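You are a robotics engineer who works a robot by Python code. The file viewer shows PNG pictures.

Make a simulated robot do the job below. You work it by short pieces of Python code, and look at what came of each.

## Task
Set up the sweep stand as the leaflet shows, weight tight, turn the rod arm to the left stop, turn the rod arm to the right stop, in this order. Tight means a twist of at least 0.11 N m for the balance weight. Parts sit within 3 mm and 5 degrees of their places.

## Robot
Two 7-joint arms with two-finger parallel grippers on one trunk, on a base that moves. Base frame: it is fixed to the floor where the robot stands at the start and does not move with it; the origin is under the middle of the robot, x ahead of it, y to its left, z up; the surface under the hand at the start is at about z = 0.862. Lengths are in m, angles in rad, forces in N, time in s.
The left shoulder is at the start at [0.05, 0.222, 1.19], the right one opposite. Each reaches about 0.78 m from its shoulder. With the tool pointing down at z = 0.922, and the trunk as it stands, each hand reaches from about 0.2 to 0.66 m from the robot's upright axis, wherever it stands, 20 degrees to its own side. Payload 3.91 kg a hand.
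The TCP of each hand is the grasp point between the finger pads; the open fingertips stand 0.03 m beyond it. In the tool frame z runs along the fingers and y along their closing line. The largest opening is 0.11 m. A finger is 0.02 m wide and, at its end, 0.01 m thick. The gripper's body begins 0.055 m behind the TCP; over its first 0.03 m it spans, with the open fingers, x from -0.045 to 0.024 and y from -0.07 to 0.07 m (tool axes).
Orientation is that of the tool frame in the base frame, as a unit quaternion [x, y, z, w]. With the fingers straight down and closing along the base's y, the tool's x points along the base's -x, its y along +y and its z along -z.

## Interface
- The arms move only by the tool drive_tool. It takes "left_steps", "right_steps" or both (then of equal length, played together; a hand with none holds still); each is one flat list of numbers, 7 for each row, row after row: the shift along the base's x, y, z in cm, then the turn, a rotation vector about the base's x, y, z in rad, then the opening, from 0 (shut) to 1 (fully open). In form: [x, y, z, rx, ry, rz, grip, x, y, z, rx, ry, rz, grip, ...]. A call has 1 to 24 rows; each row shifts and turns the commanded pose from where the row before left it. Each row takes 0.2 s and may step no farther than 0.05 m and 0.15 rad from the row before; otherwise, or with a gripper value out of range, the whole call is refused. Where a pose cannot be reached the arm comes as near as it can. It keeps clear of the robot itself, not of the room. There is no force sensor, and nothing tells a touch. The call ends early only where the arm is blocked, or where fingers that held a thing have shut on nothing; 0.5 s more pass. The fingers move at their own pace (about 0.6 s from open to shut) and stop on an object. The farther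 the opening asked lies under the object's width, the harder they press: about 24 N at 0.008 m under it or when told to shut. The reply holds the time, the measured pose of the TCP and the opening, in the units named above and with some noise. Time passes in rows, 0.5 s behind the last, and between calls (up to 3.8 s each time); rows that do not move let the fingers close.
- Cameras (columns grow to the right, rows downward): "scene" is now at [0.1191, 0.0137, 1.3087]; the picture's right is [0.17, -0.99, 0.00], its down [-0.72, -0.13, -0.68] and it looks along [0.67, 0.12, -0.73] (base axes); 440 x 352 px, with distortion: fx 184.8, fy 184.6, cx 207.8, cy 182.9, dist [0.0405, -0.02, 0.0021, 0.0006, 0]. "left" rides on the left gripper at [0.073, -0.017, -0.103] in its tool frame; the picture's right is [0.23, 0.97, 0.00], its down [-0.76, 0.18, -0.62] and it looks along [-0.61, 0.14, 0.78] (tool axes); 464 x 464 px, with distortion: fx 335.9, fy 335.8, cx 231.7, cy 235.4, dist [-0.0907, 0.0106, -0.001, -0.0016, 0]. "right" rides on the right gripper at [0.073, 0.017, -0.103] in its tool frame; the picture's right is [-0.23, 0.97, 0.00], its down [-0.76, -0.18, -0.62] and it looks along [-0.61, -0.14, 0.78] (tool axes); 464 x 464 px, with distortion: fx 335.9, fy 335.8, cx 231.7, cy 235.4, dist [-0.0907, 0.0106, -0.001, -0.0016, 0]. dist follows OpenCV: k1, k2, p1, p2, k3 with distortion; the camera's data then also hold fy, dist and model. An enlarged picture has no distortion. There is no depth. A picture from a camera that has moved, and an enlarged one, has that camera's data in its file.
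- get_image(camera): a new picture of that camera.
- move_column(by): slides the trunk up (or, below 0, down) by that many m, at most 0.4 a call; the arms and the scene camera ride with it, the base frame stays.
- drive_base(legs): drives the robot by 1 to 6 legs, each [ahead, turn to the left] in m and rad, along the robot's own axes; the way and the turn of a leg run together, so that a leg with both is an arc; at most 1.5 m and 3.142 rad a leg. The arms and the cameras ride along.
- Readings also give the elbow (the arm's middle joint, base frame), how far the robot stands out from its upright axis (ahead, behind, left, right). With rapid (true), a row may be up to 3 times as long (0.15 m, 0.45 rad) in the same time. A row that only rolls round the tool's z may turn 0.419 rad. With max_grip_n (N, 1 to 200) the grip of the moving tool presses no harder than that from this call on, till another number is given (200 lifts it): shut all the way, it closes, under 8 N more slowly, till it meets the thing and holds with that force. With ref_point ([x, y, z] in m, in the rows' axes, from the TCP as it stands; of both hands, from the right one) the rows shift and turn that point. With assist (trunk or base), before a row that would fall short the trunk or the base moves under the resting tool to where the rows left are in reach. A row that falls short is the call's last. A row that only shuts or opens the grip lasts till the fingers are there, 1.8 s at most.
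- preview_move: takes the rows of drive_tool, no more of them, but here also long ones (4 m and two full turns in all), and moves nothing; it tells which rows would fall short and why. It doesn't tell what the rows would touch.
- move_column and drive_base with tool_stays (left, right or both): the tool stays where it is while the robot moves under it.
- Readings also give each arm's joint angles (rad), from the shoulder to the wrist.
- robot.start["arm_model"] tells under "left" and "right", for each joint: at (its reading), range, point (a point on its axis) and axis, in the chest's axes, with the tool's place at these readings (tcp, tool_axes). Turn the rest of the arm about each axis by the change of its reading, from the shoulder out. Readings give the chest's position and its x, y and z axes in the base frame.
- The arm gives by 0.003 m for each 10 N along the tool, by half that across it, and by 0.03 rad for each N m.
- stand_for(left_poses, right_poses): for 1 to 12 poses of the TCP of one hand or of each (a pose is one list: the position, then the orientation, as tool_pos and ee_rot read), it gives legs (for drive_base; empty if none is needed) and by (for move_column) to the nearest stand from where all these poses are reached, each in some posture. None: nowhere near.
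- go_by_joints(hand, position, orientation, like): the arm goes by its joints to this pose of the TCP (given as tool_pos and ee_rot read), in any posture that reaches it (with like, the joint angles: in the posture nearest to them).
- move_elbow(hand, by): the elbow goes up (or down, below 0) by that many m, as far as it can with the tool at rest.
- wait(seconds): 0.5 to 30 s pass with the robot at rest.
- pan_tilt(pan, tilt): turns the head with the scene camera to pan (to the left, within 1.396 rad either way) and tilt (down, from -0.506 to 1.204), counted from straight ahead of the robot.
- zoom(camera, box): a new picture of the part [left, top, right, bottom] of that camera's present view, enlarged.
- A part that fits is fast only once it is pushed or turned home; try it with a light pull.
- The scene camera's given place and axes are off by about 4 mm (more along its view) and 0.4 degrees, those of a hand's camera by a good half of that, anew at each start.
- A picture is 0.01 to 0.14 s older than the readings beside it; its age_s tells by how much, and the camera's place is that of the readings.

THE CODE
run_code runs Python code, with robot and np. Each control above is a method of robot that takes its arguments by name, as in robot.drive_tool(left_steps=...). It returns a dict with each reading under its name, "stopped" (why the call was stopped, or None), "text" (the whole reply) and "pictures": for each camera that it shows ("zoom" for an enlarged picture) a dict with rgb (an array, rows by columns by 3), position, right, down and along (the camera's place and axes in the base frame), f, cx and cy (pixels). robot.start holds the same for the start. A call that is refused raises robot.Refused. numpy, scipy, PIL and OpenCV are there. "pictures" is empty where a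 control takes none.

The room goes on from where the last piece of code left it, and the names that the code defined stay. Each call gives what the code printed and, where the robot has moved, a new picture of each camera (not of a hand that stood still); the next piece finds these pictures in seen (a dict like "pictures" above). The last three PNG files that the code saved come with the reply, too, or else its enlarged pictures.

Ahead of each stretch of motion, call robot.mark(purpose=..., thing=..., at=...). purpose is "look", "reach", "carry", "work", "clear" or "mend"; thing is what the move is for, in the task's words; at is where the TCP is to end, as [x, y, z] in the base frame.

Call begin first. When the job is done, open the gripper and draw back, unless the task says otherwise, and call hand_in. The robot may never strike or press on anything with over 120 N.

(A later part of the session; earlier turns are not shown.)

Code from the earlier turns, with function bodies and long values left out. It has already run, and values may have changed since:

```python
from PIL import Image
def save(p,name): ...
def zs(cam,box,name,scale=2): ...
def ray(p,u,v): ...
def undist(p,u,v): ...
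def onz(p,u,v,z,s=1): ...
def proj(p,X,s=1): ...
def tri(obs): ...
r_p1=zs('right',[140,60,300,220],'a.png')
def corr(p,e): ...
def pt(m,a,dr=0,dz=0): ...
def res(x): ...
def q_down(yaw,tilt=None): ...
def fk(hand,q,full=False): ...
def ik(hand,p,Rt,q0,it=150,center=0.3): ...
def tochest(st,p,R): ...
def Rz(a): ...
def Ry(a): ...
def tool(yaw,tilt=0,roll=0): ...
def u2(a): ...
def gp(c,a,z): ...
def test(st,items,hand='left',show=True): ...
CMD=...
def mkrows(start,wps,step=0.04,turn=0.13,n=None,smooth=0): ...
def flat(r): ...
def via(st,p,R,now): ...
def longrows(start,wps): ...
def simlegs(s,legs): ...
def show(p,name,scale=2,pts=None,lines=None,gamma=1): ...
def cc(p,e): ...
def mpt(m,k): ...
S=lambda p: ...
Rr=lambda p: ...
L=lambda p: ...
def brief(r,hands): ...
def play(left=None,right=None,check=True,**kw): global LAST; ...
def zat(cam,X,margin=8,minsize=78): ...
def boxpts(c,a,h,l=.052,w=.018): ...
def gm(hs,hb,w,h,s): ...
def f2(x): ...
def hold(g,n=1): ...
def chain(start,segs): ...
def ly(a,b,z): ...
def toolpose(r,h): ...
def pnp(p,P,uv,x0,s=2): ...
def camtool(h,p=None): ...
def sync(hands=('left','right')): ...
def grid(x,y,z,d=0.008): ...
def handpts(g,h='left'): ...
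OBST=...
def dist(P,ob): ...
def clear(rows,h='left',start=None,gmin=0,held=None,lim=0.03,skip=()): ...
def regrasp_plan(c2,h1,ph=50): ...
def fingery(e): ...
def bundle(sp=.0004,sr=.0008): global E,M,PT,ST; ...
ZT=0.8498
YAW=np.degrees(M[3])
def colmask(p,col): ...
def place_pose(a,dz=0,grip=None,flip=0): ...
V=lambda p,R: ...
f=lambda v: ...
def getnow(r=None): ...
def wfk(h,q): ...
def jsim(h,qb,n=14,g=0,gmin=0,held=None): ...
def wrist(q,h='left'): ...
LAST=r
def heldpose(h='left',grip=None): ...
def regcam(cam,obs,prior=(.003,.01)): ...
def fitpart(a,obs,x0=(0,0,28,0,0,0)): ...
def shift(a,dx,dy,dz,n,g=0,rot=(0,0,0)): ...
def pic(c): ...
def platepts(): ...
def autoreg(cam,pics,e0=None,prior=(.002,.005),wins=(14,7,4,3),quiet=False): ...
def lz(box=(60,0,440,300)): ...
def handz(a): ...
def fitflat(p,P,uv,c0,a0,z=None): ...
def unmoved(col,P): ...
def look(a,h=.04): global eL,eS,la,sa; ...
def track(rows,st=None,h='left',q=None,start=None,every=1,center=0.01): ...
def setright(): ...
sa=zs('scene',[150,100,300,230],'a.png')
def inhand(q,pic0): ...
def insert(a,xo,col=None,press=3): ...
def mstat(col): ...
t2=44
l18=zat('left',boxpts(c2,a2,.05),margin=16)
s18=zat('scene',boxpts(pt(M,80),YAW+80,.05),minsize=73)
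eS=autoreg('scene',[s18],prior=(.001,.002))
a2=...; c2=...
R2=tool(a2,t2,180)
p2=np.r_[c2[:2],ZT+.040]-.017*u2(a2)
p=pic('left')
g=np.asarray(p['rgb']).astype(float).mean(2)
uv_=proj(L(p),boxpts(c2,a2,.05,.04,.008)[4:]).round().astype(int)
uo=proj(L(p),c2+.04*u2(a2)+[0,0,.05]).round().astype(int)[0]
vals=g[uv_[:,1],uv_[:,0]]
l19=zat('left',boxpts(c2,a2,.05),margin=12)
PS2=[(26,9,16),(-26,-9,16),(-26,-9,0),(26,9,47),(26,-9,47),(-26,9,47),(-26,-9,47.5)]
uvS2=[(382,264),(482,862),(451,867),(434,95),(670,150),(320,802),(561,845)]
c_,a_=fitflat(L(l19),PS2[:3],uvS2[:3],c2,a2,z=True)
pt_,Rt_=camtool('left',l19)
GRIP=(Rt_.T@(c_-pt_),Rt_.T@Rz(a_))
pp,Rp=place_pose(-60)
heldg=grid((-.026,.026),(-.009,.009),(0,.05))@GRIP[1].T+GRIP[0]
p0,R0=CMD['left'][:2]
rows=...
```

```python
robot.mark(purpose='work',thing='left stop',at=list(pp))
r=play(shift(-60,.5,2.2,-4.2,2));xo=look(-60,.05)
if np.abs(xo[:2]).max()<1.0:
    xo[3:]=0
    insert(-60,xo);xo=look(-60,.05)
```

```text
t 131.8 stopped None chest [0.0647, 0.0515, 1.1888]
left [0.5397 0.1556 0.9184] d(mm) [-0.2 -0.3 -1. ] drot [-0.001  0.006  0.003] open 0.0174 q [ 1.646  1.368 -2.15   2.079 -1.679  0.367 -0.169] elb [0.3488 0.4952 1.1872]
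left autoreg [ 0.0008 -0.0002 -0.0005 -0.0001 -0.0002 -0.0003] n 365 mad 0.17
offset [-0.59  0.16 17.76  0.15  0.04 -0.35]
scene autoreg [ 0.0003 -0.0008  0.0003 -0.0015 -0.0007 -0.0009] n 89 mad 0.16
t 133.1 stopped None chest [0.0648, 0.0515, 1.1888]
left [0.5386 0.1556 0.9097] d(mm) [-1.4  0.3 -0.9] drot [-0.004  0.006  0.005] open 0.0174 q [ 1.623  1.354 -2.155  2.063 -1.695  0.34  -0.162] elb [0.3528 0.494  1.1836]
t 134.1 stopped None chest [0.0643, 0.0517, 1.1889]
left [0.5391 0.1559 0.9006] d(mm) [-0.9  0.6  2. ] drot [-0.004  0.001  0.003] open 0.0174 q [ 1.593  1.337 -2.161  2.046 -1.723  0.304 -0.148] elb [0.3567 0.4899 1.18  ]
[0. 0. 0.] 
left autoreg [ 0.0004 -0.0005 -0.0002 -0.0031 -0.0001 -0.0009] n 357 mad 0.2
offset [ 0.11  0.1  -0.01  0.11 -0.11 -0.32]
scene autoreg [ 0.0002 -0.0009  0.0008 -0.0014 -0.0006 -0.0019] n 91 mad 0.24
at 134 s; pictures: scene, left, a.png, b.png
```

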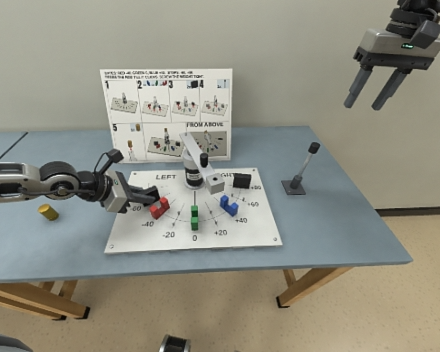

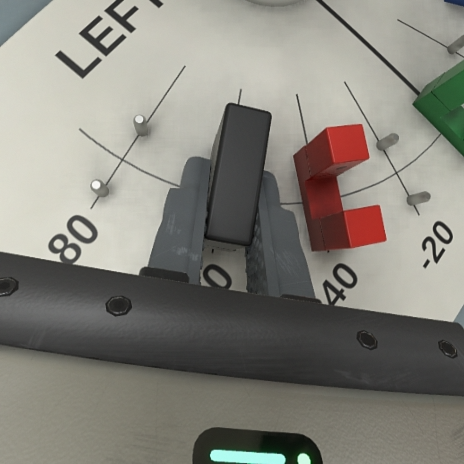

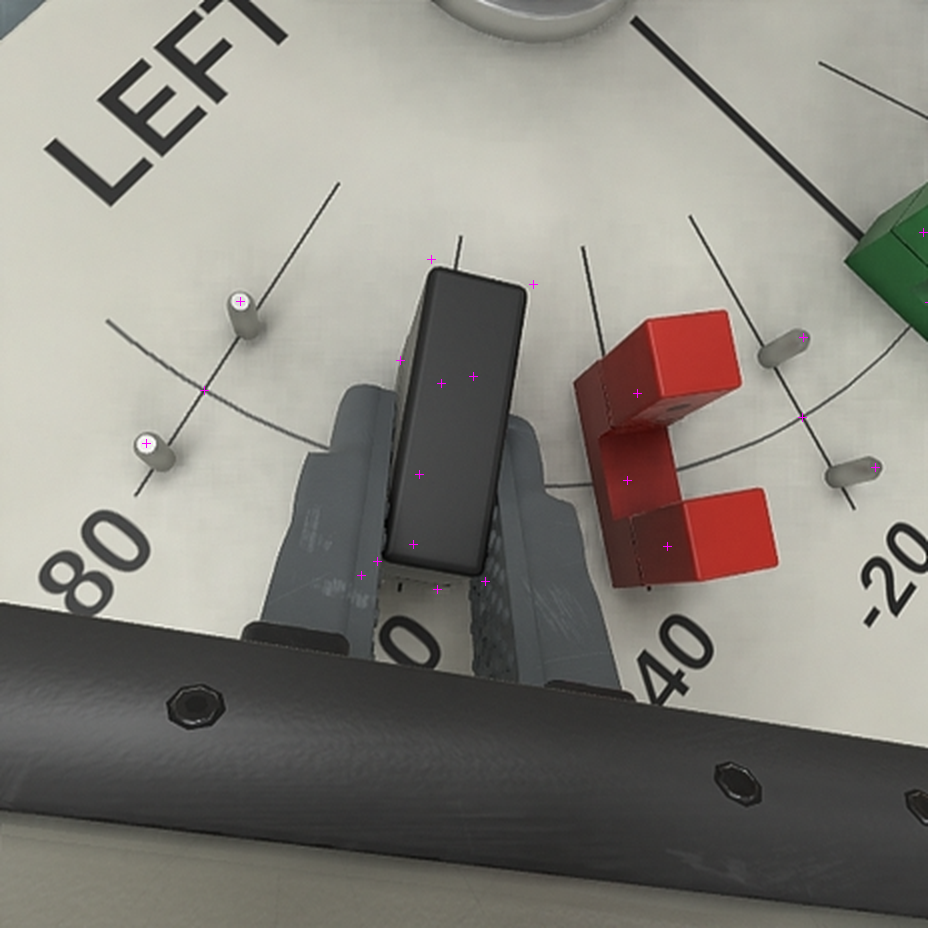

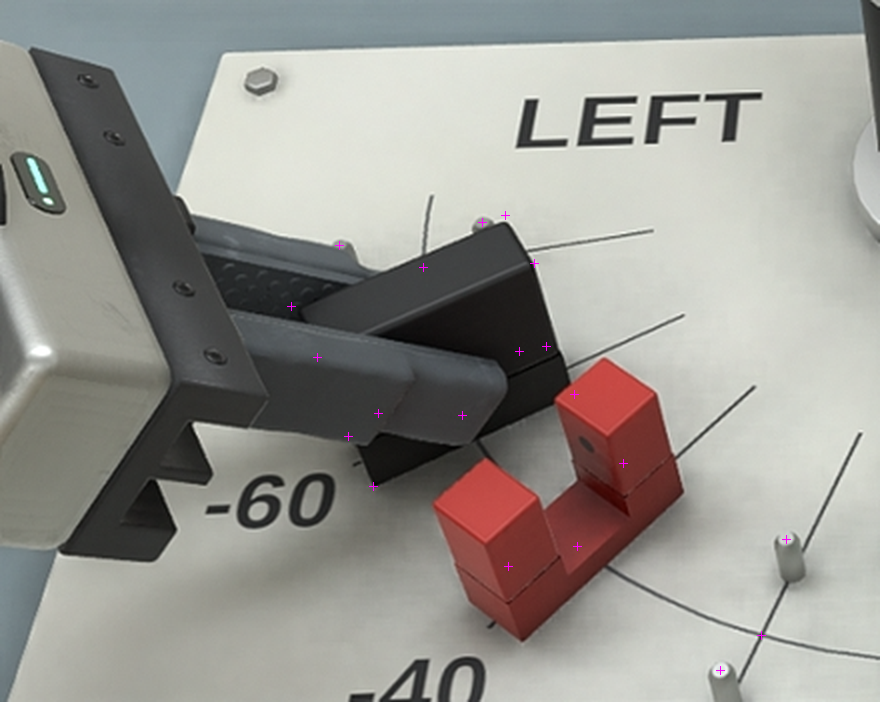

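```python
p0,R0=CMD['left'][:2]
robot.mark(purpose='clear',thing='left stop',at=list(p0+[0,.02,.05]))
rows=np.vstack([shift(-60,0,0,2.5,1),hold(.33),shift(-60,-25,0,48,5,g=.33)]);clear(rows,gmin=.16)
r=play(rows)
OBST['stopL']=(pt(M,-60),YAW-60,(.052,.018,.05));NOW=getnow()
for k in('rfingers','righthand','rwrist','rightcam'): OBST.pop(k,None)
cw=np.r_[PT['wtop'][:2],ZT];Rw=tool(190);pw=cw+[0,0,.046]
rl=mkrows(CMD['left'],[([.53,.27,.985],tool(-35,22,185),.45),(pw+[0,0,.065],Rw,.52)],step=.03,smooth=1);clear(rl);track(rl,every=4)
Rrod=tool(-15);prod=np.r_[PT['rodtop'][:2],1.034]
rr=mkrows(CMD['right'],[(prod+[0,0,.045],Rrod,.46)],n=len(rl))
robot.mark(purpose='reach',thing='rod',at=list(prod))
r=play(rl,rr)
def circ(c,r,n=24): return np.array([np.array(c)+r*u2(a) for a in np.arange(0,360,360/n)])
RP=np.vstack([circ(PT['rodtop'],.011,12),circ(PT['rodtop']-[0,0,.02],.011,12),circ(PT['holdtop'],.006,8)])
r20=zat('right',RP,margin=16);show(Rr(r20),'a.png',pts=RP,gamma=.6)
s20=zat('scene',RP,minsize=73);s20p=robot.zoom(camera='scene',box=[138,155,262,254])['pictures']['zoom'];eS=autoreg('scene',[s20p],prior=(.001,.002),wins=(6,3,2));show(cc(s20,eS),'b.png',pts=RP,gamma=.6)
ALL=np.vstack([boxpts(pt(M,a),YAW+a,h) for a,h in((-60,.049),(-40,.04),(0,.04),(40,.04),(80,.049))]);show(cc(s20p,eS),'c.png',pts=ALL)
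```

```text
clear: {('finger', 'table'): (21, 1), ('finger', 'plate'): (9, 1), ('finger', 'red'): (14, 2)}
t 136.1 stopped None chest [0.0647, 0.0515, 1.1888]
left [0.5294 0.1795 0.9505] d(mm) [-0.5  1.3  1.4] drot [-0.003  0.01   0.002] open 0.0366 q [ 1.686  1.513 -2.079  2.147 -1.538  0.496 -0.325] elb [0.3115 0.5152 1.1843]
clear: {('finger', 'stopL'): (15, 1)}
4 [ 1.8   1.62 -1.98  2.23 -1.77  0.94  0.27] err 0.000 ext 0.294 dq 0.12 elb [0.28 0.53 1.18]
8 [ 1.83  1.66 -1.92  2.1  -1.71  1.27  0.52] err 0.000 ext 0.326 dq 0.06 elb [0.27 0.53 1.18]
12 [ 1.81  1.64 -1.93  1.79 -1.61  1.47  0.66] err 0.000 ext 0.397 dq 0.09 elb [0.28 0.53 1.18]
forearm: {}
t 139.2 stopped None chest [0.0647, 0.0515, 1.1888]
left [0.5401 0.4135 0.961 ] d(mm) [-1.5  1.9  0.2] drot [-0.006 -0.001  0.006] open 0.0575 q [ 1.7    1.642 -1.819  1.801 -1.602  1.452  0.667] elb [0.2765 0.5305 1.1836]
right [ 0.5414 -0.3115  1.0779] d(mm) [ 0.1  1.  -1.1] drot [-0.004  0.001  0.001] open 0.0517 q [ 1.74   0.468 -1.613  1.07  -1.457  1.676 -2.602] elb [ 0.2603 -0.3716  1.2339]
scene autoreg [-0.0003 -0.0003  0.     -0.0006  0.0007 -0.0007] n 235 mad 0.15
at 139 s; pictures: scene, right, left, a.png, b.png, c.png
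```

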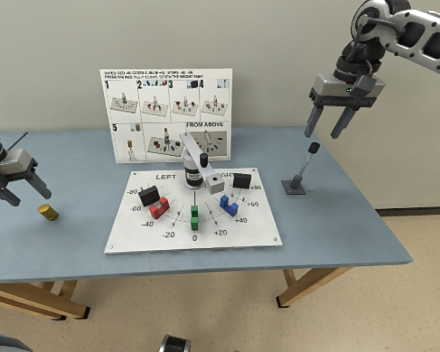

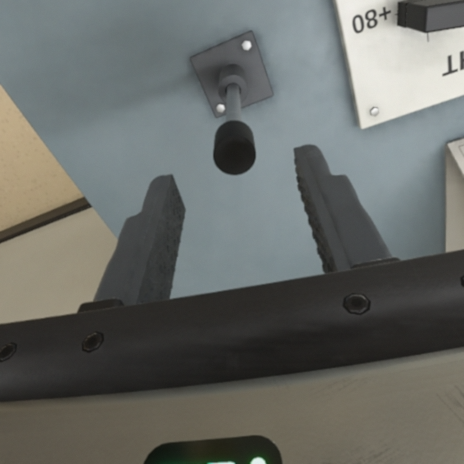

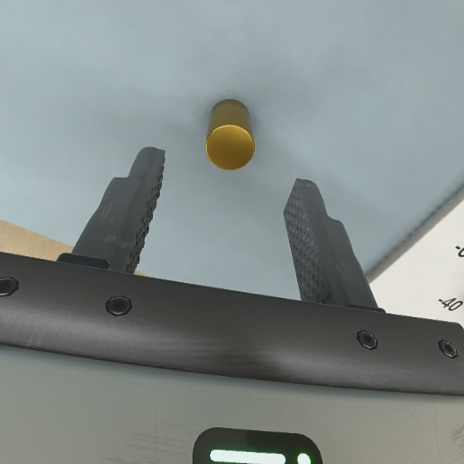

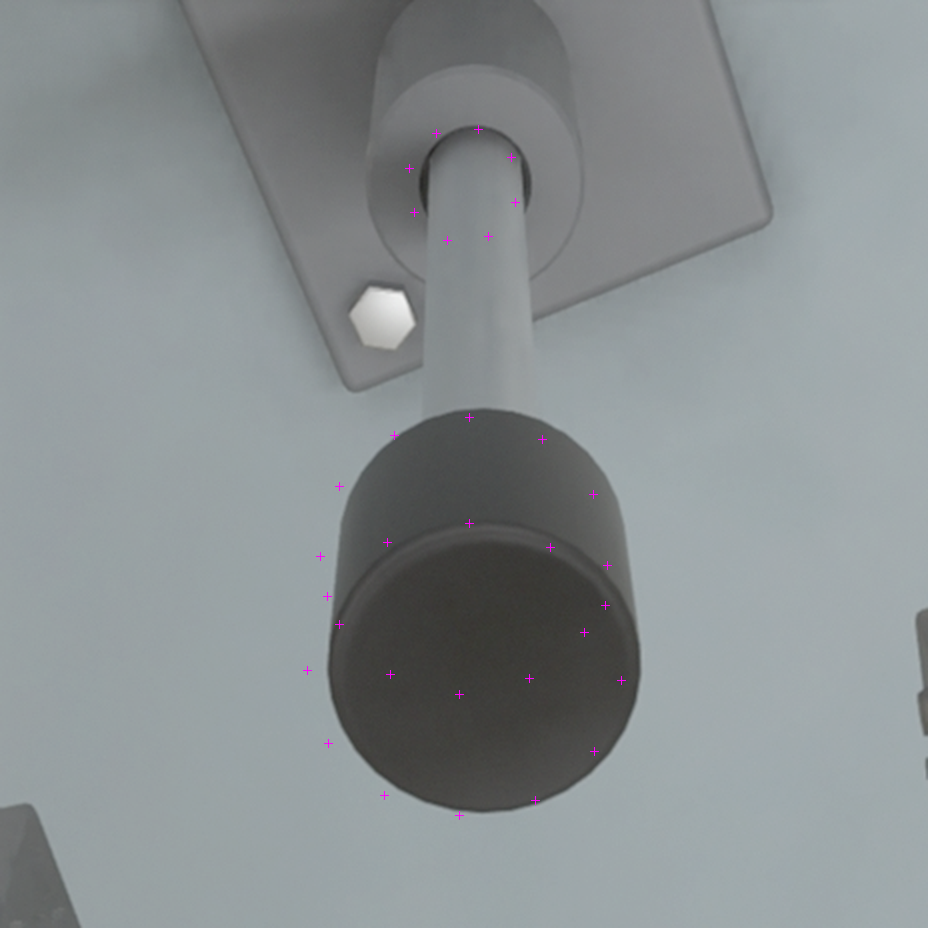

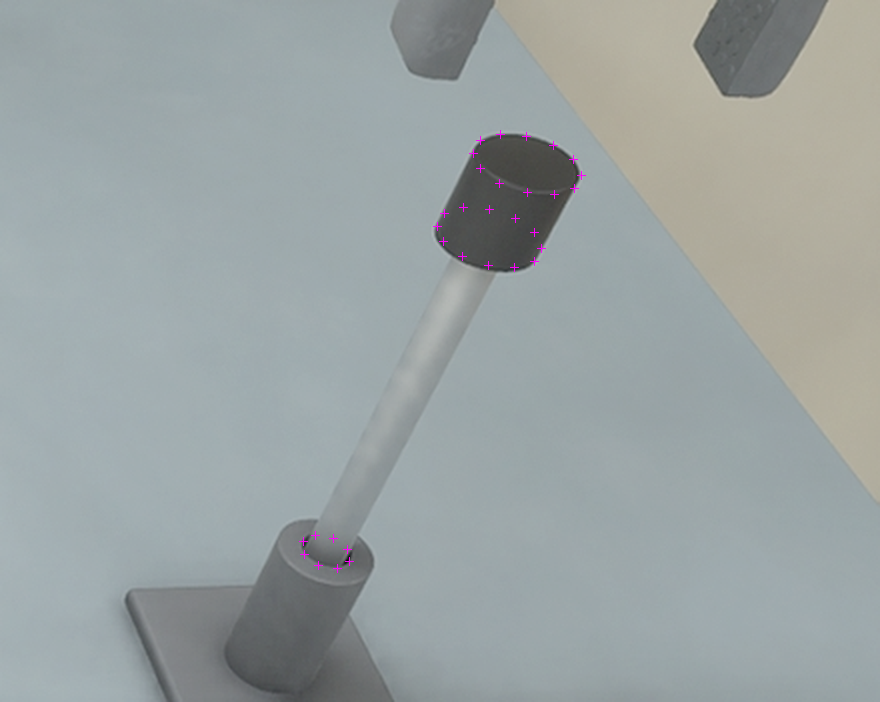

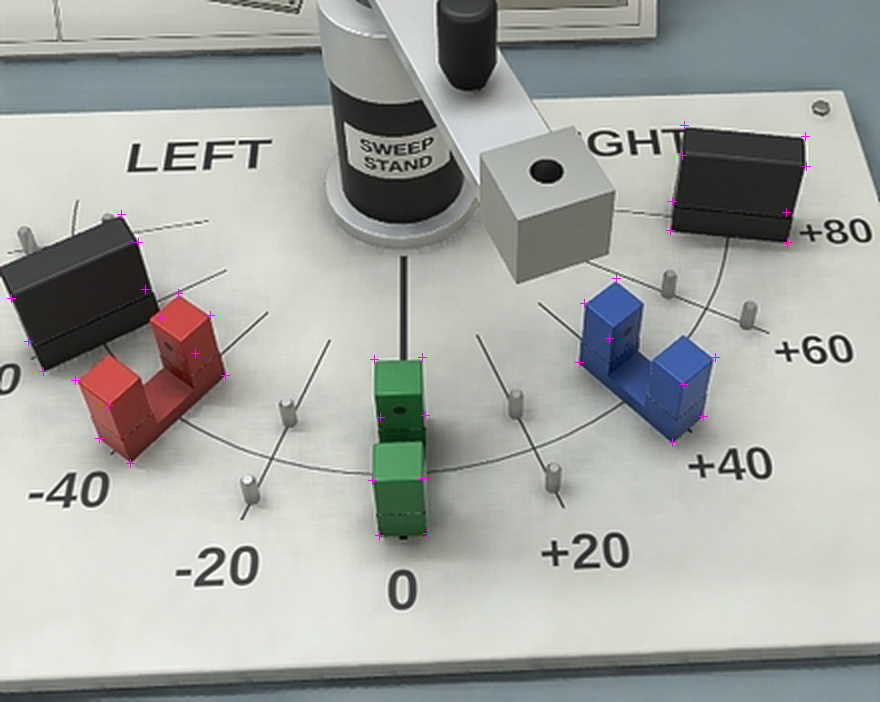

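```python
r21=robot.zoom(camera='right',box=[130,80,340,290])['pictures']['zoom']
pr_,Rr_=camtool('right',r21);o=LAST['right_opening']/2
FP=np.array([[.01,o,.03],[.01,-o,.03],[-.01,o,.03],[-.01,-o,.03],[.01,o,-.02],[.01,-o,-.02]])@Rr_.T+pr_
show(Rr(r21),'a.png',pts=FP,gamma=.6)
print(pr_,LAST['right_tool_pos'],CMD['right'][0])
print(onz(Rr(r20),484.5,668,1.0203,2),onz(Rr(r20),476,184,.899,2))
print('hole dia',np.linalg.norm(onz(Rr(r_p1),704,195,1.0196,2)-onz(Rr(r_p1),788,195,1.0196,2)),'shaft',np.linalg.norm(onz(Rr(r20),428,184,.899,2)-onz(Rr(r20),523,184,.899,2)))
```

```text
[ 0.5418 -0.3109  1.0776] [0.5414, -0.3115, 1.0779] [ 0.5413 -0.3125  1.079 ]
[ 0.5417 -0.3111  1.0203] [ 0.5417 -0.3112  0.899 ]
hole dia 0.010348371713539693 shaft 0.010368432249155487
at 139 s; pictures: a.png
```

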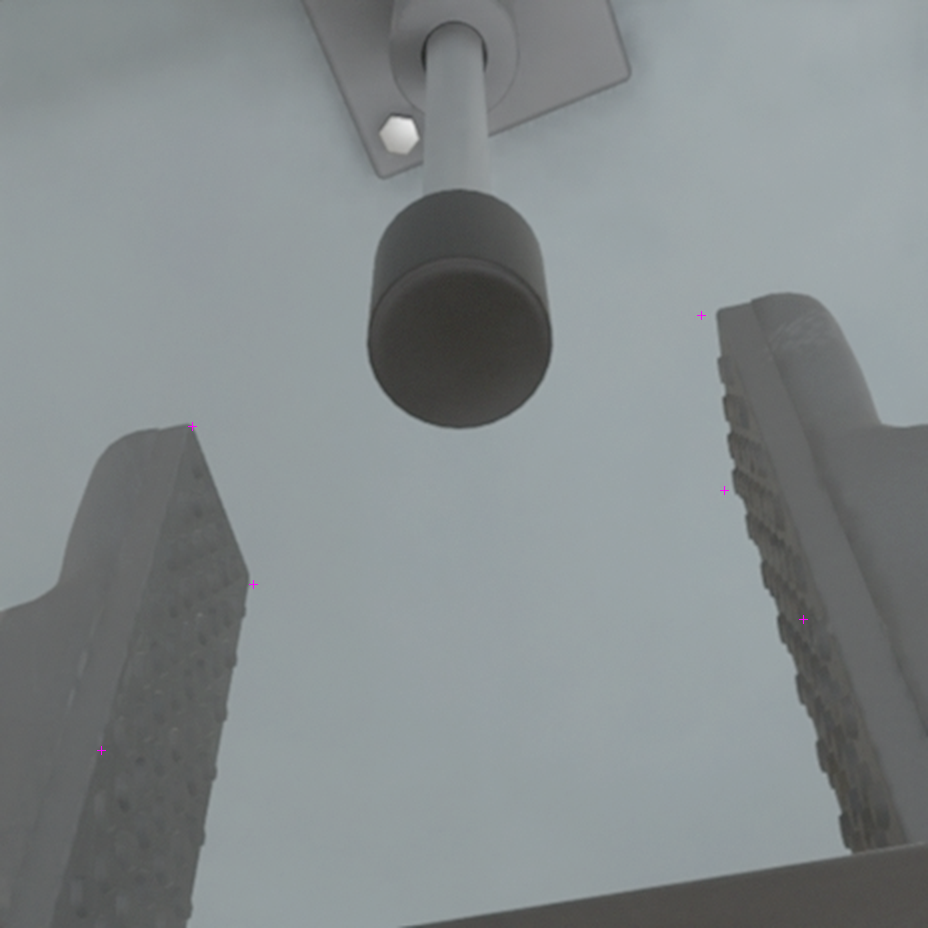

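```python
def wsh(d,n,g=0,rot=(0,0,0)): return np.array([np.r_[np.array(d)/10/n,np.radians(rot)/n,g]]*n)
robot.mark(purpose='reach',thing='rod',at=list(prod))
r=play(right=np.vstack([wsh((-.2,-.8,-24),2,.46),wsh((0,0,-20.5),3,.46),hold(.46,2),hold(0)]),max_grip_n=24)
r22=robot.zoom(camera='right',box=[150,55,330,235])['pictures']['zoom'];show(Rr(r22),'a.png',gamma=.6)
s22=zat('scene',RP,minsize=73);show(cc(s22,eS),'b.png',pts=RP,gamma=.6)
R22=dict(LAST)
```

```text
t 141.0 stopped None chest [0.0647, 0.0515, 1.1888]
right [ 0.5423 -0.3119  1.0324] d(mm) [ 1.2  1.4 -2.1] drot [-0.004  0.001  0.001] open 0.0205 q [ 1.665  0.483 -1.63   1.103 -1.492  1.595 -2.588] elb [ 0.2621 -0.3742  1.214 ]
at 141 s; pictures: scene, right, a.png, b.png
```

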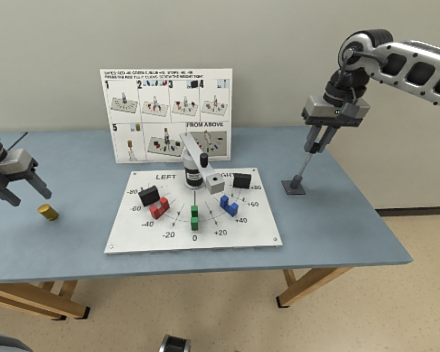

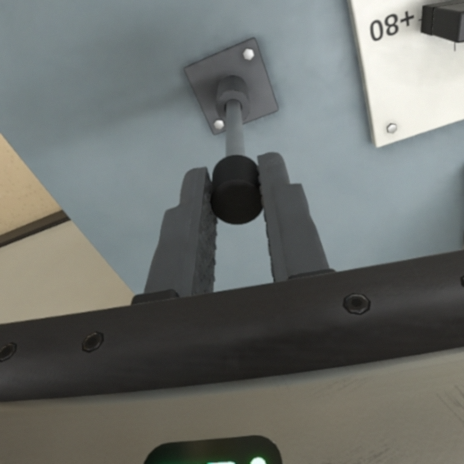

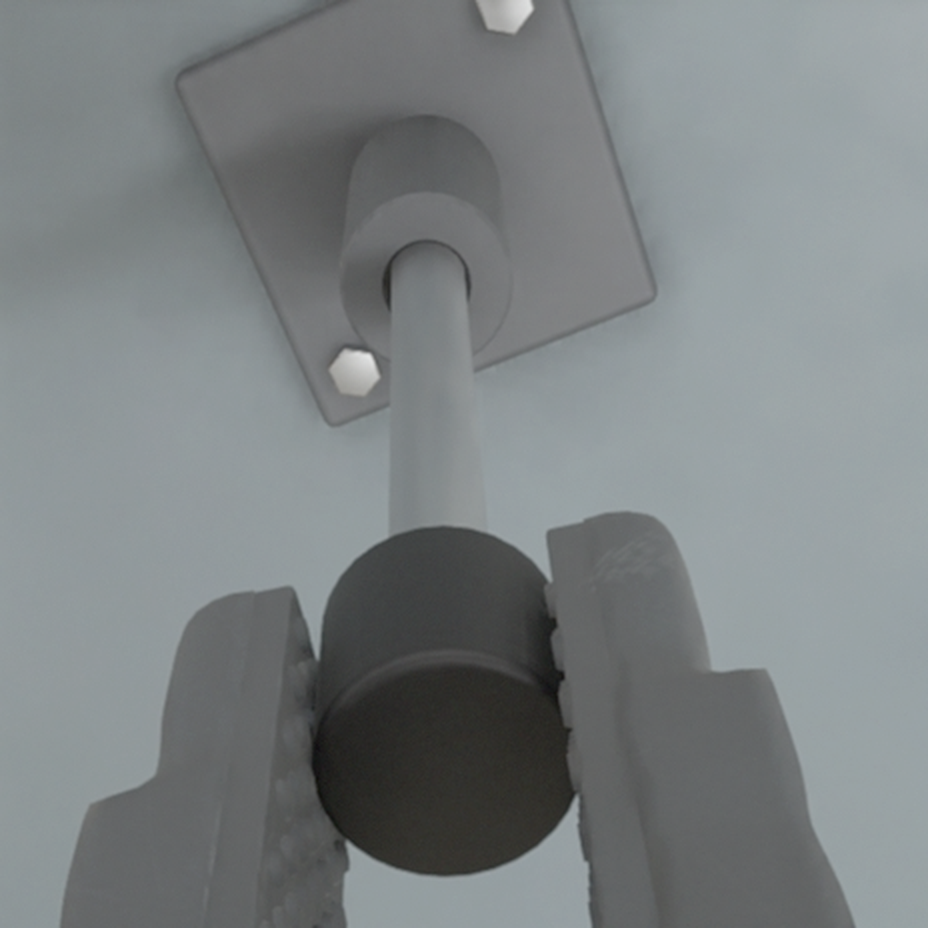

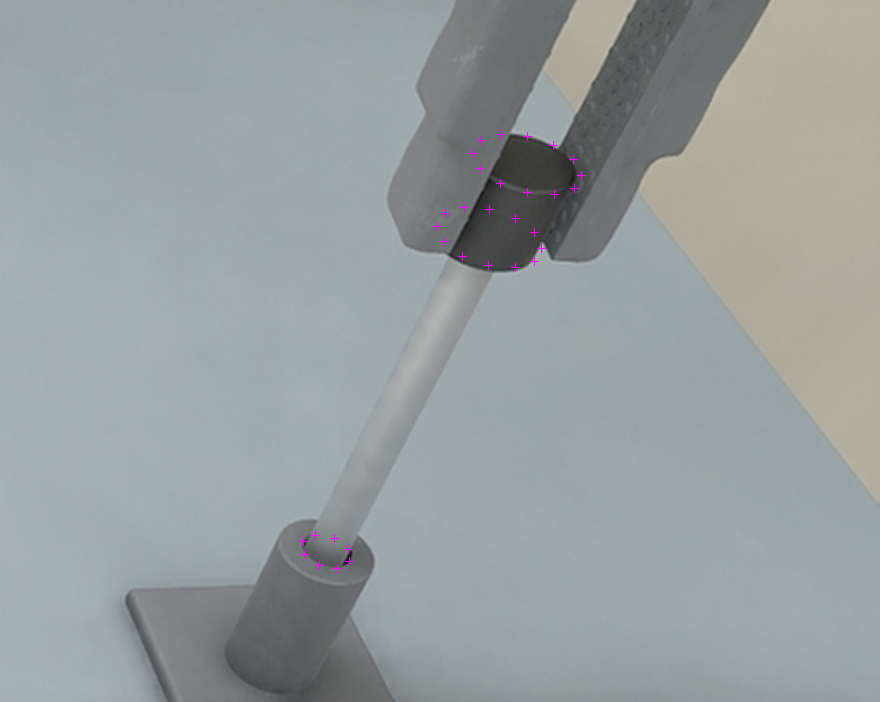

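```python
sync(['right']);p0,R0=CMD['right'][:2];H=PT['hole'];Rh=tool(-10)
rows=chain(CMD['right'],[([(p0+[0,0,.062],R0,0)],dict(n=7)),([(p0+[-.004,.012,.09],R0,0),([.505,-.21,1.195],tool(-13),0),([.47,-.08,1.228],Rh,0)],dict(step=.03,smooth=1)),([([H[0],H[1],1.22],Rh,0)],dict(n=4))])
heldr=grid((-.005,.005),(-.005,.005),(.012,.183));del OBST['rod']
clear(rows,'right',gmin=.19,held=heldr,lim=.04);track(np.vstack([rows,wsh((0,0,-170),4)]),h='right',every=4);print(len(rows))
robot.mark(purpose='carry',thing='rod',at=[float(H[0]),float(H[1]),1.053])
r=play(right=rows)
def rodlook():
    global ra,sa,eS,sp_
    p,R=camtool('right');tip=p+R@[0,0,.178];Pp=np.vstack([circ(H,.0052,12),PT['c1'],PT['c2'],PT['c3'],PT['c4']])
    ra=zat('right',Pp,margin=8);show(Rr(ra),'a.png',pts=Pp)
    sp_=robot.zoom(camera='scene',box=[138,155,262,254])['pictures']['zoom'];eS=autoreg('scene',[sp_],prior=(.001,.002),wins=(6,3,2))
    sa=zat('scene',np.vstack([Pp,H+[0,0,.05]]),minsize=73);show(cc(sa,eS),'b.png',pts=Pp)
rodlook()
sb=zat('scene',np.array([H,H+[0,0,.2]]),minsize=73);show(cc(sb,eS),'c.png',lines=[(H,H+[0,0,.2])])
```

```text
clear: {('held', 'table'): (4, 1), ('held', 'block'): (17, 21), ('held', 'arm'): (34, 21)}
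4 [ 1.73  0.47 -1.61  1.07 -1.47  1.66 -2.6 ] err 0.000 ext 0.524 dq 0.02 elb [ 0.26 -0.37  1.23]
8 [ 1.81  0.44 -1.59  1.06 -1.42  1.75 -2.57] err 0.000 ext 0.525 dq 0.04 elb [ 0.26 -0.36  1.25]
12 [ 1.94  0.37 -1.52  1.21 -1.3   1.86 -2.35] err 0.000 ext 0.505 dq 0.06 elb [ 0.26 -0.34  1.29]
16 [ 2.02  0.2  -1.47  1.28 -1.19  1.87 -2.12] err 0.000 ext 0.494 dq 0.05 elb [ 0.28 -0.3   1.32]
20 [ 2.05  0.07 -1.46  1.28 -1.14  1.84 -2.  ] err 0.000 ext 0.494 dq 0.02 elb [ 0.29 -0.26  1.33]
24 [ 1.86  0.11 -1.6   1.52 -1.28  1.58 -1.88] err 0.000 ext 0.452 dq 0.08 elb [ 0.31 -0.28  1.27]
25 [ 1.79  0.11 -1.66  1.56 -1.35  1.51 -1.86] err 0.000 ext 0.445 dq 0.07 elb [ 0.31 -0.28  1.25]
forearm: {}
21
t 145.6 stopped None chest [0.0648, 0.0516, 1.1886]
right [ 0.4604 -0.0339  1.221 ] d(mm) [ 1.  -0.7  1. ] drot [-0.002 -0.002 -0.008] open 0.0205 q [ 2.115  0.059 -1.543  1.288 -1.061  1.77  -1.998] elb [ 0.2848 -0.2514  1.3411]
scene autoreg [-0.0005 -0.0003 -0.     -0.0006  0.0008 -0.001 ] n 243 mad 0.18
at 146 s; pictures: scene, right, a.png, b.png, c.png
```

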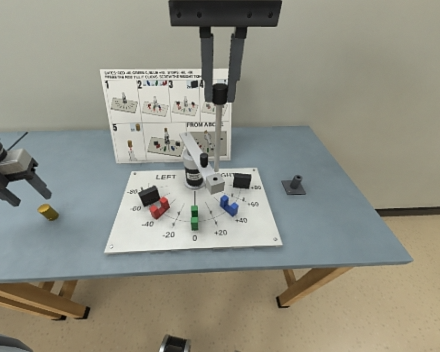

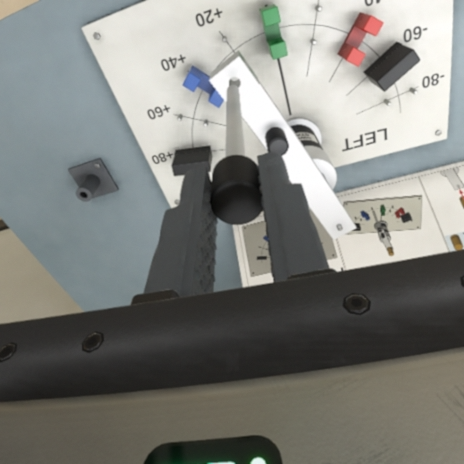

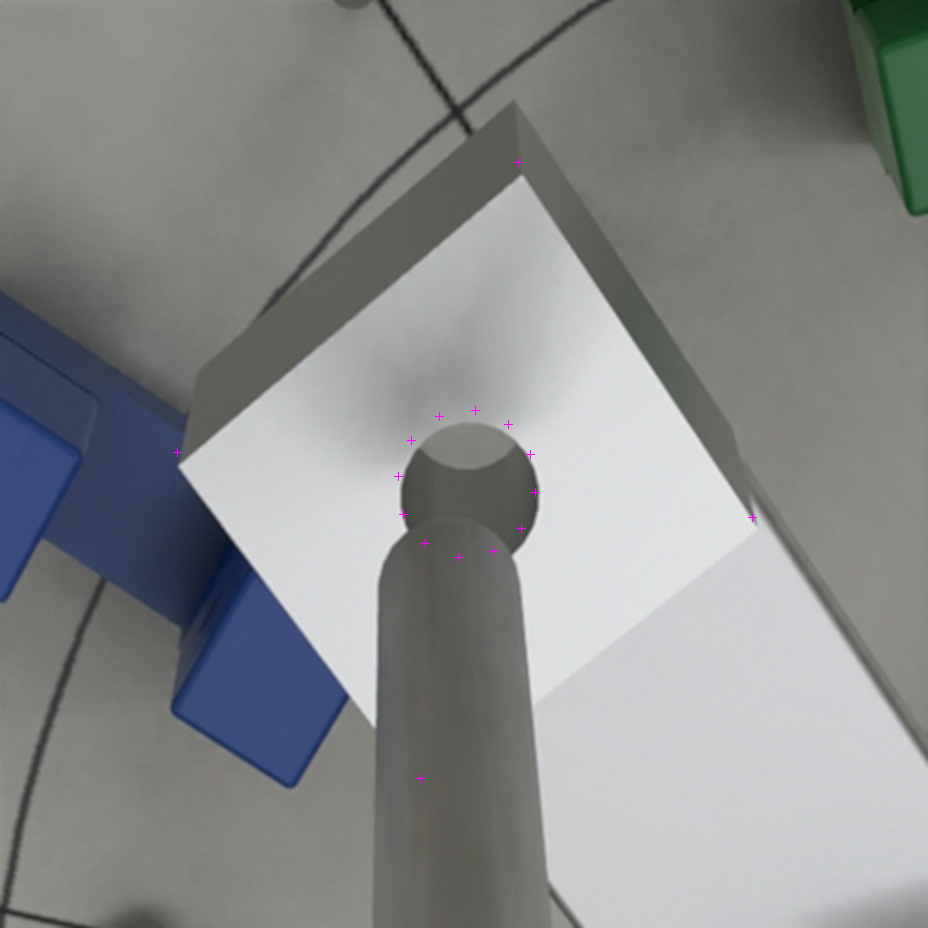

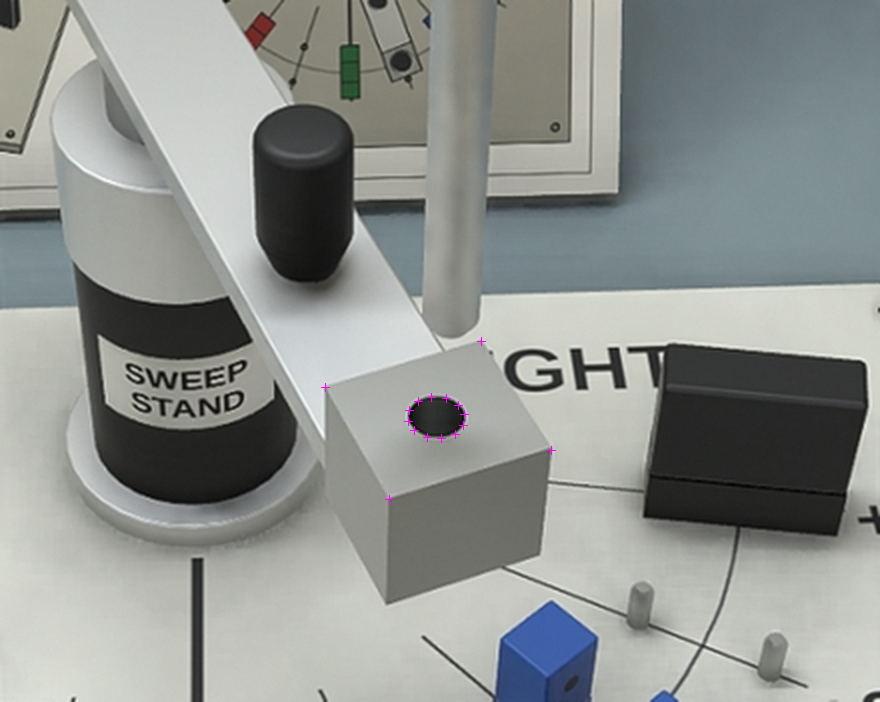

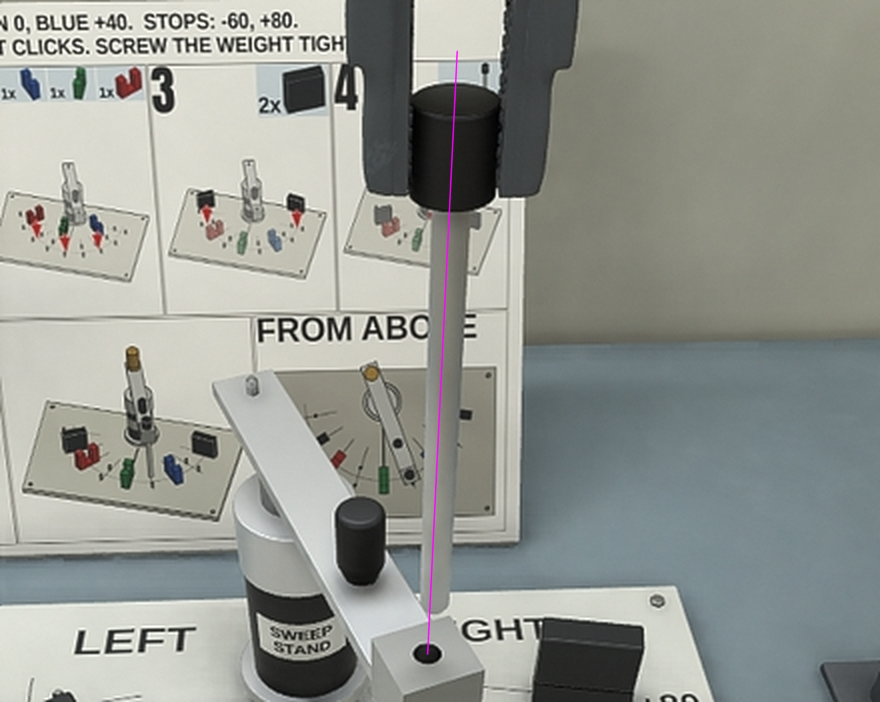

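```python
eR=regcam('right',[(ra,{'hole':(469.5,496),'c1':(522,175),'c2':(179,467),'c4':(757,527),('x',20):(457,113),'c1low':(514,100)})],prior=(.001,.002))
eS2=regcam('scene',[(sa,{'hole':(436.5,416.5),'c1':(389,497),'c2':(551,449),'c4':(325,388),'c3':(481,341),'c1low':(387,604),('in',40):(423,636),('x',60):(704,648),('pin',60,1):(777,638),('pin',60,-1):(643,587)})],prior=(.001,.002))
T,e_=tri([(cc(ra,eR),450,592,2),(cc(sa,eS2),451.5,313,2)]);Hh,_=tri([(cc(ra,eR),469.5,496,2),(cc(sa,eS2),436.5,416.5,2)]);print(1000*(T-Hh),e_,Hh)
r23=robot.zoom(camera='right',box=[150,55,330,235])['pictures']['zoom'];show(cc(r23,eR),'a.png',gamma=.6)
Kt,e_=tri([(cc(r23,eR),447,764,2),(cc(sb,eS2),456,100,2)]);print(1000*(Kt-Hh),e_,np.degrees((Kt-T)[:2]/(Kt-T)[2]))
Image.fromarray(np.asarray(sa['rgb']).astype(np.uint8)[130:230,180:270]).resize((810,900),Image.BICUBIC).save('b.png')
```

```text
right reg [-0.0002 -0.0011  0.0009  0.0008 -0.0012  0.002 ] rms 0.95
scene reg [-0.      0.0003 -0.0002  0.0008 -0.0005 -0.0001] rms 0.75
[-1.0097 -1.4365 26.7236] [0.0001, 0.0001] [ 0.4593 -0.0332  1.0199]
[ -2.1951  -0.0058 189.7523] [0.0002, 0.0002] [-0.4166  0.5028]
at 146 s; pictures: a.png, b.png
```

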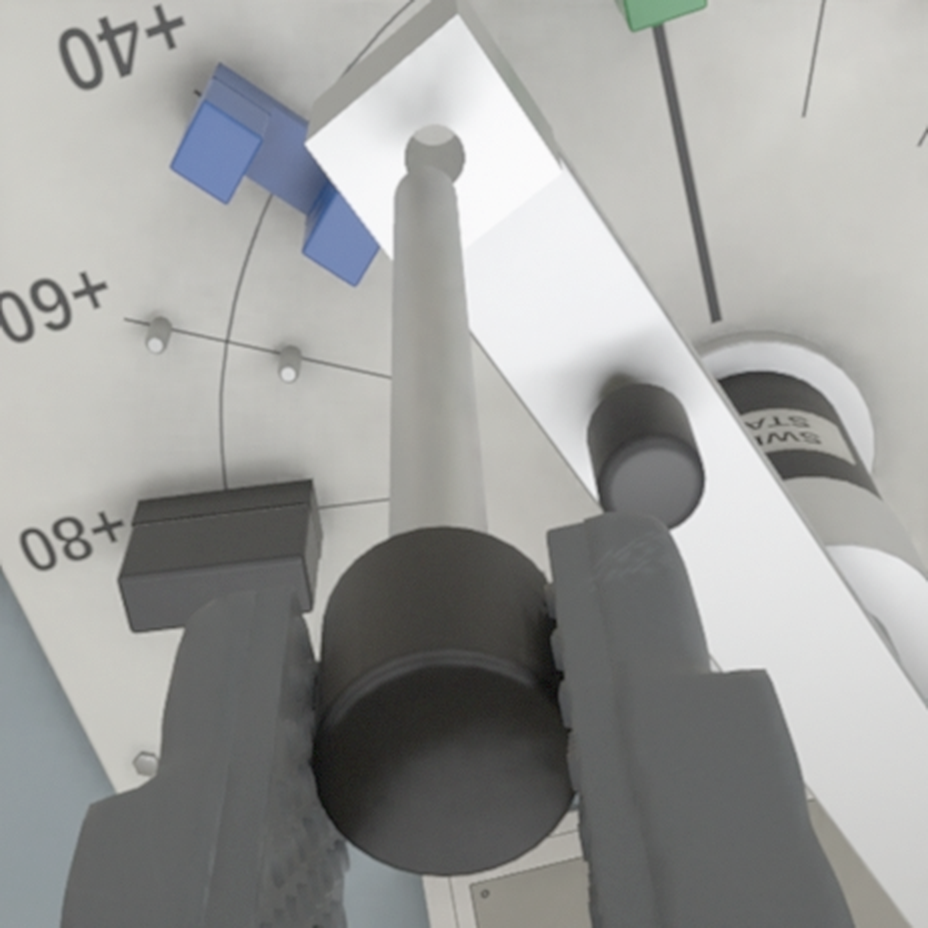

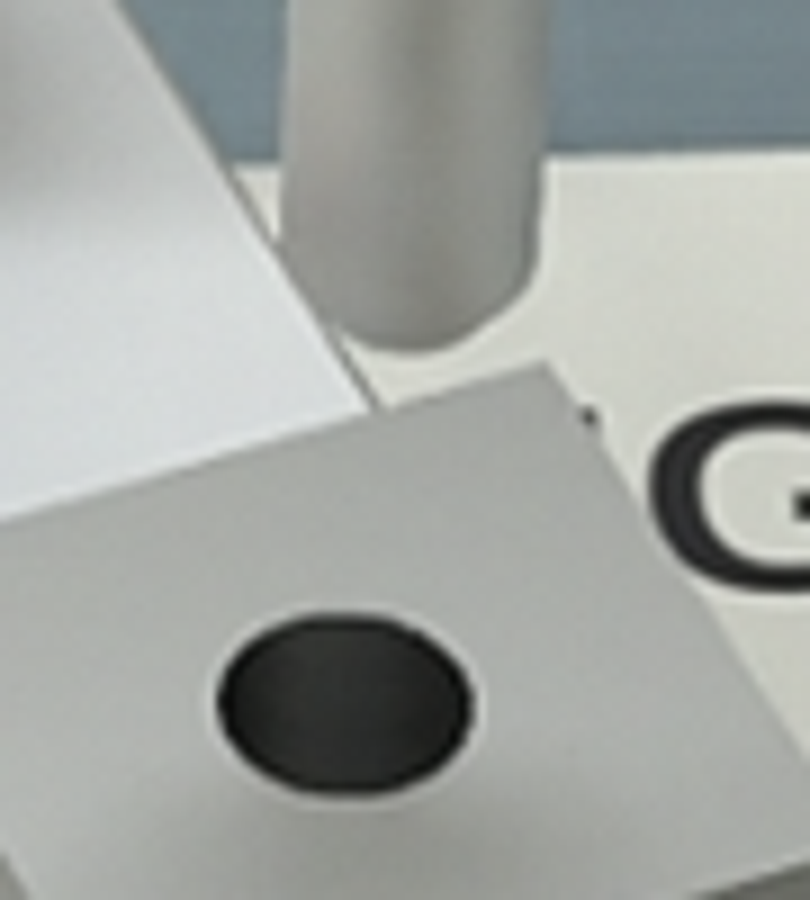

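```python
def intool(h,p,u,v,z):
    p_,R_=camtool(h,p);o,d=ray(cc(p,E[h]),u/2-.25,v/2-.25);o=R_.T@(o-p_);d=R_.T@d;return o+d*(z-o[2])/d[2]
k_=intool('right',r23,447,764,.0125);t_=intool('right',ra,450,592,.175);h_=intool('right',r22,428,286,.1334);print(1000*k_,1000*h_,1000*t_)
for p_,R_ in(camtool('right'),toolpose(LAST,'right')): print(1000*(p_+R_@k_-H),1000*(p_+R_@t_-H))
rp=robot.zoom(camera='right',box=[150,0,440,200])['pictures']['zoom'];e=autoreg('right',[rp,r23,ra],wins=(8,4,3));p_,R_=camtool('right',cc(rp,e-E['right']));print(1000*(p_+R_@k_-H),1000*(p_+R_@t_-H),1000*(onz(cc(ra,e),469.5,496,H[2],2)-H))
```

```text
[ 0.5126  0.7808 12.5   ] [  0.1251   0.112  133.4   ] [  0.1481   0.1583 175.    ]
[ -0.6111  -0.1535 189.4584] [-0.164  -1.3989 26.9622]
[  0.6142   0.1746 188.8695] [ 1.1539 -0.8568 26.372 ]
right autoreg [ 0.0007  0.0003 -0.0002  0.0019 -0.0011 -0.0017] n 350 mad 0.31
[ -0.4605   0.4023 189.6574] [-0.4199 -1.     27.1618] [0.5889 0.244  0.    ]
at 146 s; pictures: 426_zoom.png
```

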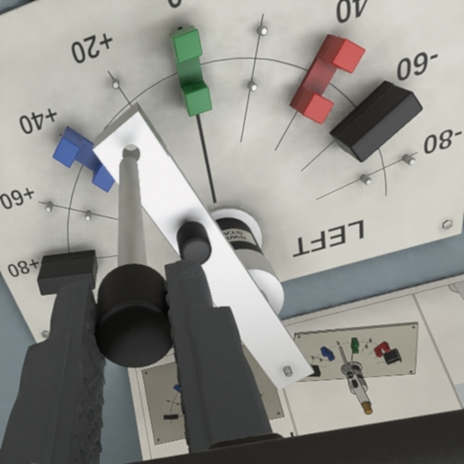

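```python
r=play(right=wsh((1.2,0.05,-19.5),3,rot=(.42,.07,0)));rodlook()
Image.fromarray(np.asarray(sa['rgb']).astype(np.uint8)[140:240,175:265]).resize((810,900),Image.BICUBIC).save('c.png')
```

```text
t 146.7 stopped None chest [0.0647, 0.0515, 1.1886]
right [ 0.4604 -0.0336  1.201 ] d(mm) [-0.2 -0.4  0.5] drot [-0.002 -0.004 -0.008] open 0.0205 q [ 2.08   0.077 -1.555  1.339 -1.084  1.726 -1.979] elb [ 0.2891 -0.2588  1.3354]
scene autoreg [-0.0005 -0.0003  0.0002 -0.0008  0.0009 -0.0011] n 242 mad 0.18
at 147 s; pictures: scene, right, a.png, b.png, c.png
```

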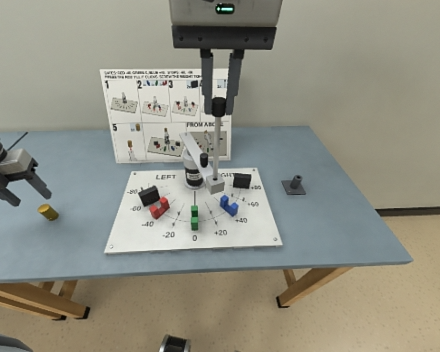

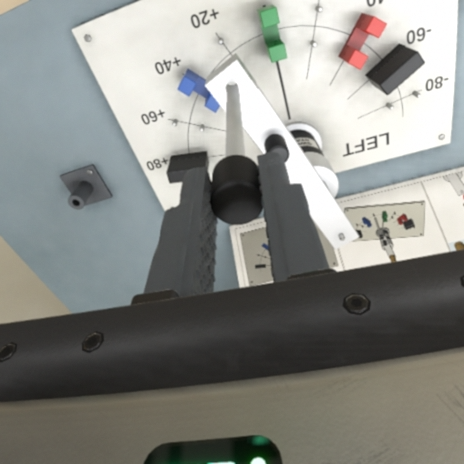

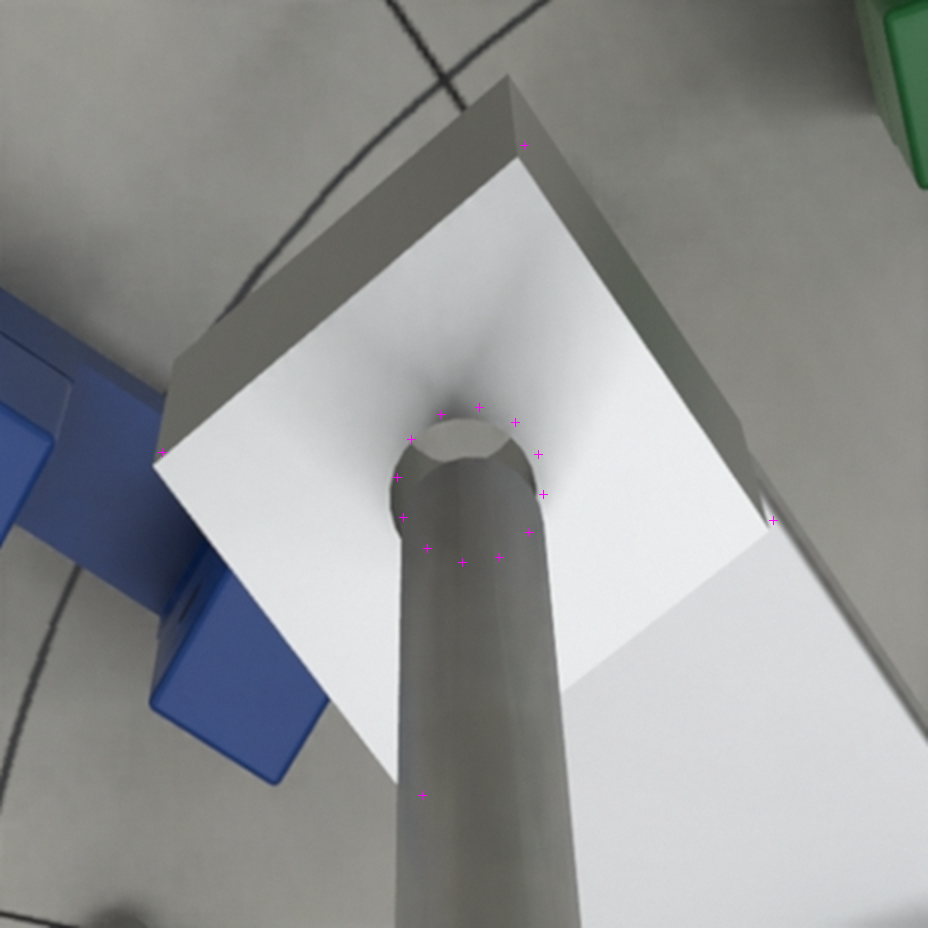

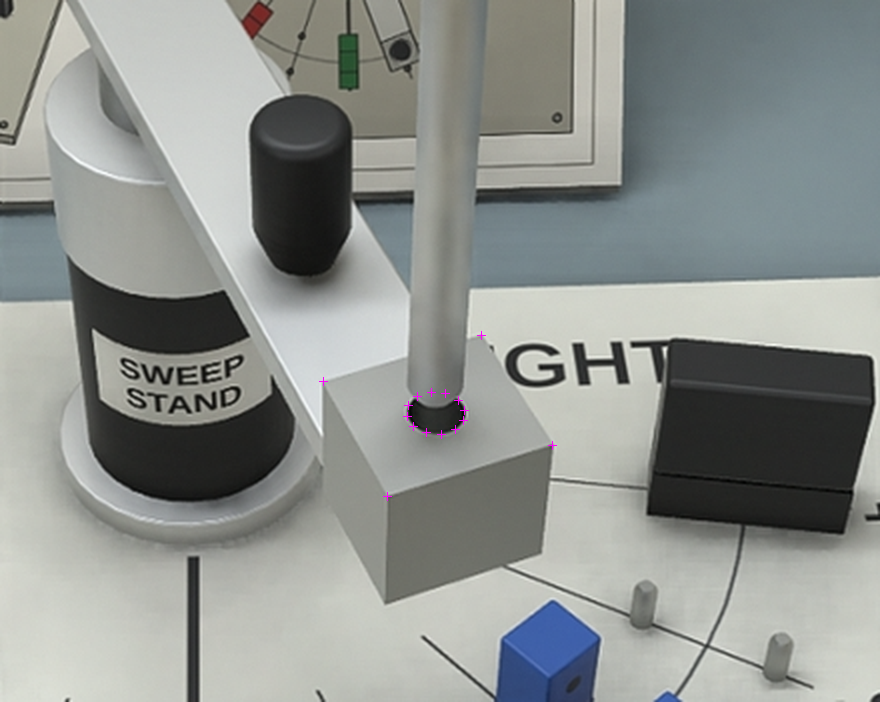

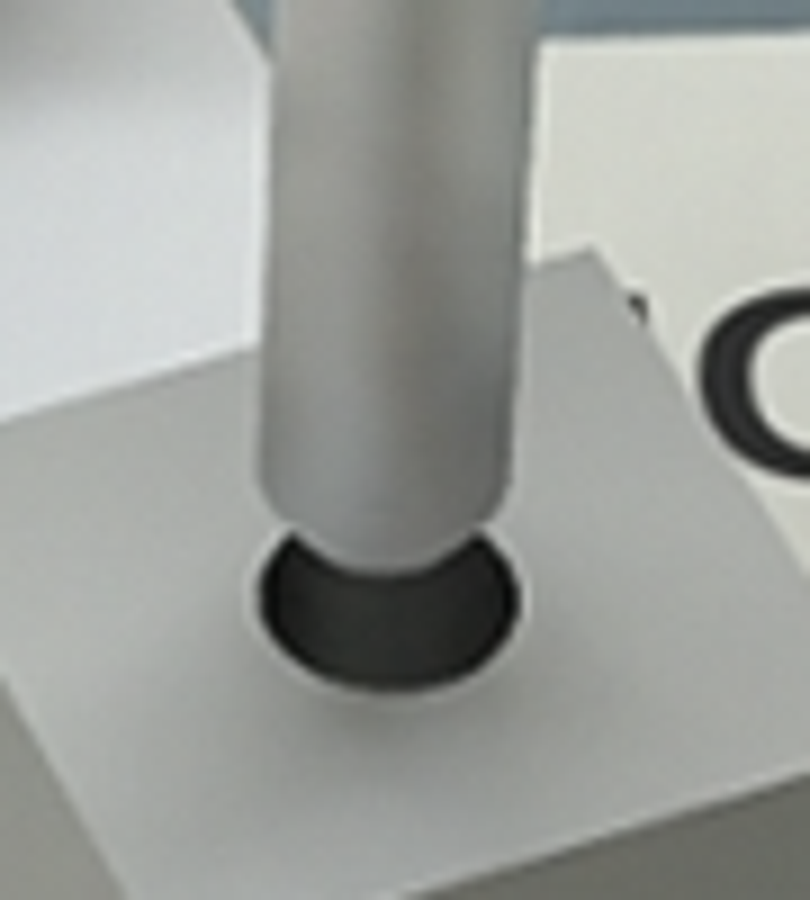

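```python
eR=regcam('right',[(ra,{'hole':(463.5,496),'c1':(518,157),'c2':(154,466),'c4':(769,529),('x',20):(445,80),'c1low':(508,75)})],prior=(.001,.002))
T,e_=tri([(cc(ra,eR),473,533,2),(cc(sa,eS2),435.3,382,2)]);Hh,_=tri([(cc(ra,eR),463.5,496,2),(cc(sa,eS2),436.2,413,2)]);d=1000*(T-Hh);print(d,e_)
robot.mark(purpose='work',thing='rod',at=[float(H[0]),float(H[1]),1.053])
r=play(right=np.vstack([wsh((-d[0],-d[1],-2),1),wsh((0,0,-10),4)]));rodlook()
r24=robot.zoom(camera='right',box=[150,55,330,235])['pictures']['zoom'];show(Rr(r24),'c.png',gamma=.6)
```

```text
right reg [ 0.0001 -0.0015  0.0006 -0.0013  0.0002  0.0023] rms 0.97
[0.7123 0.2893 7.2644] [0.0, 0.0]
t 148.0 stopped None chest [0.0647, 0.0515, 1.1886]
right [ 0.4602 -0.0345  1.1882] d(mm) [ 0.3 -1.  -0.3] drot [-0.002 -0.004 -0.008] open 0.0205 q [ 2.059  0.086 -1.566  1.37  -1.098  1.702 -1.969] elb [ 0.2878 -0.2649  1.3289]
scene autoreg [-0.0005 -0.0003 -0.     -0.0007  0.0009 -0.001 ] n 242 mad 0.17
at 148 s; pictures: scene, right, a.png, b.png, c.png
```

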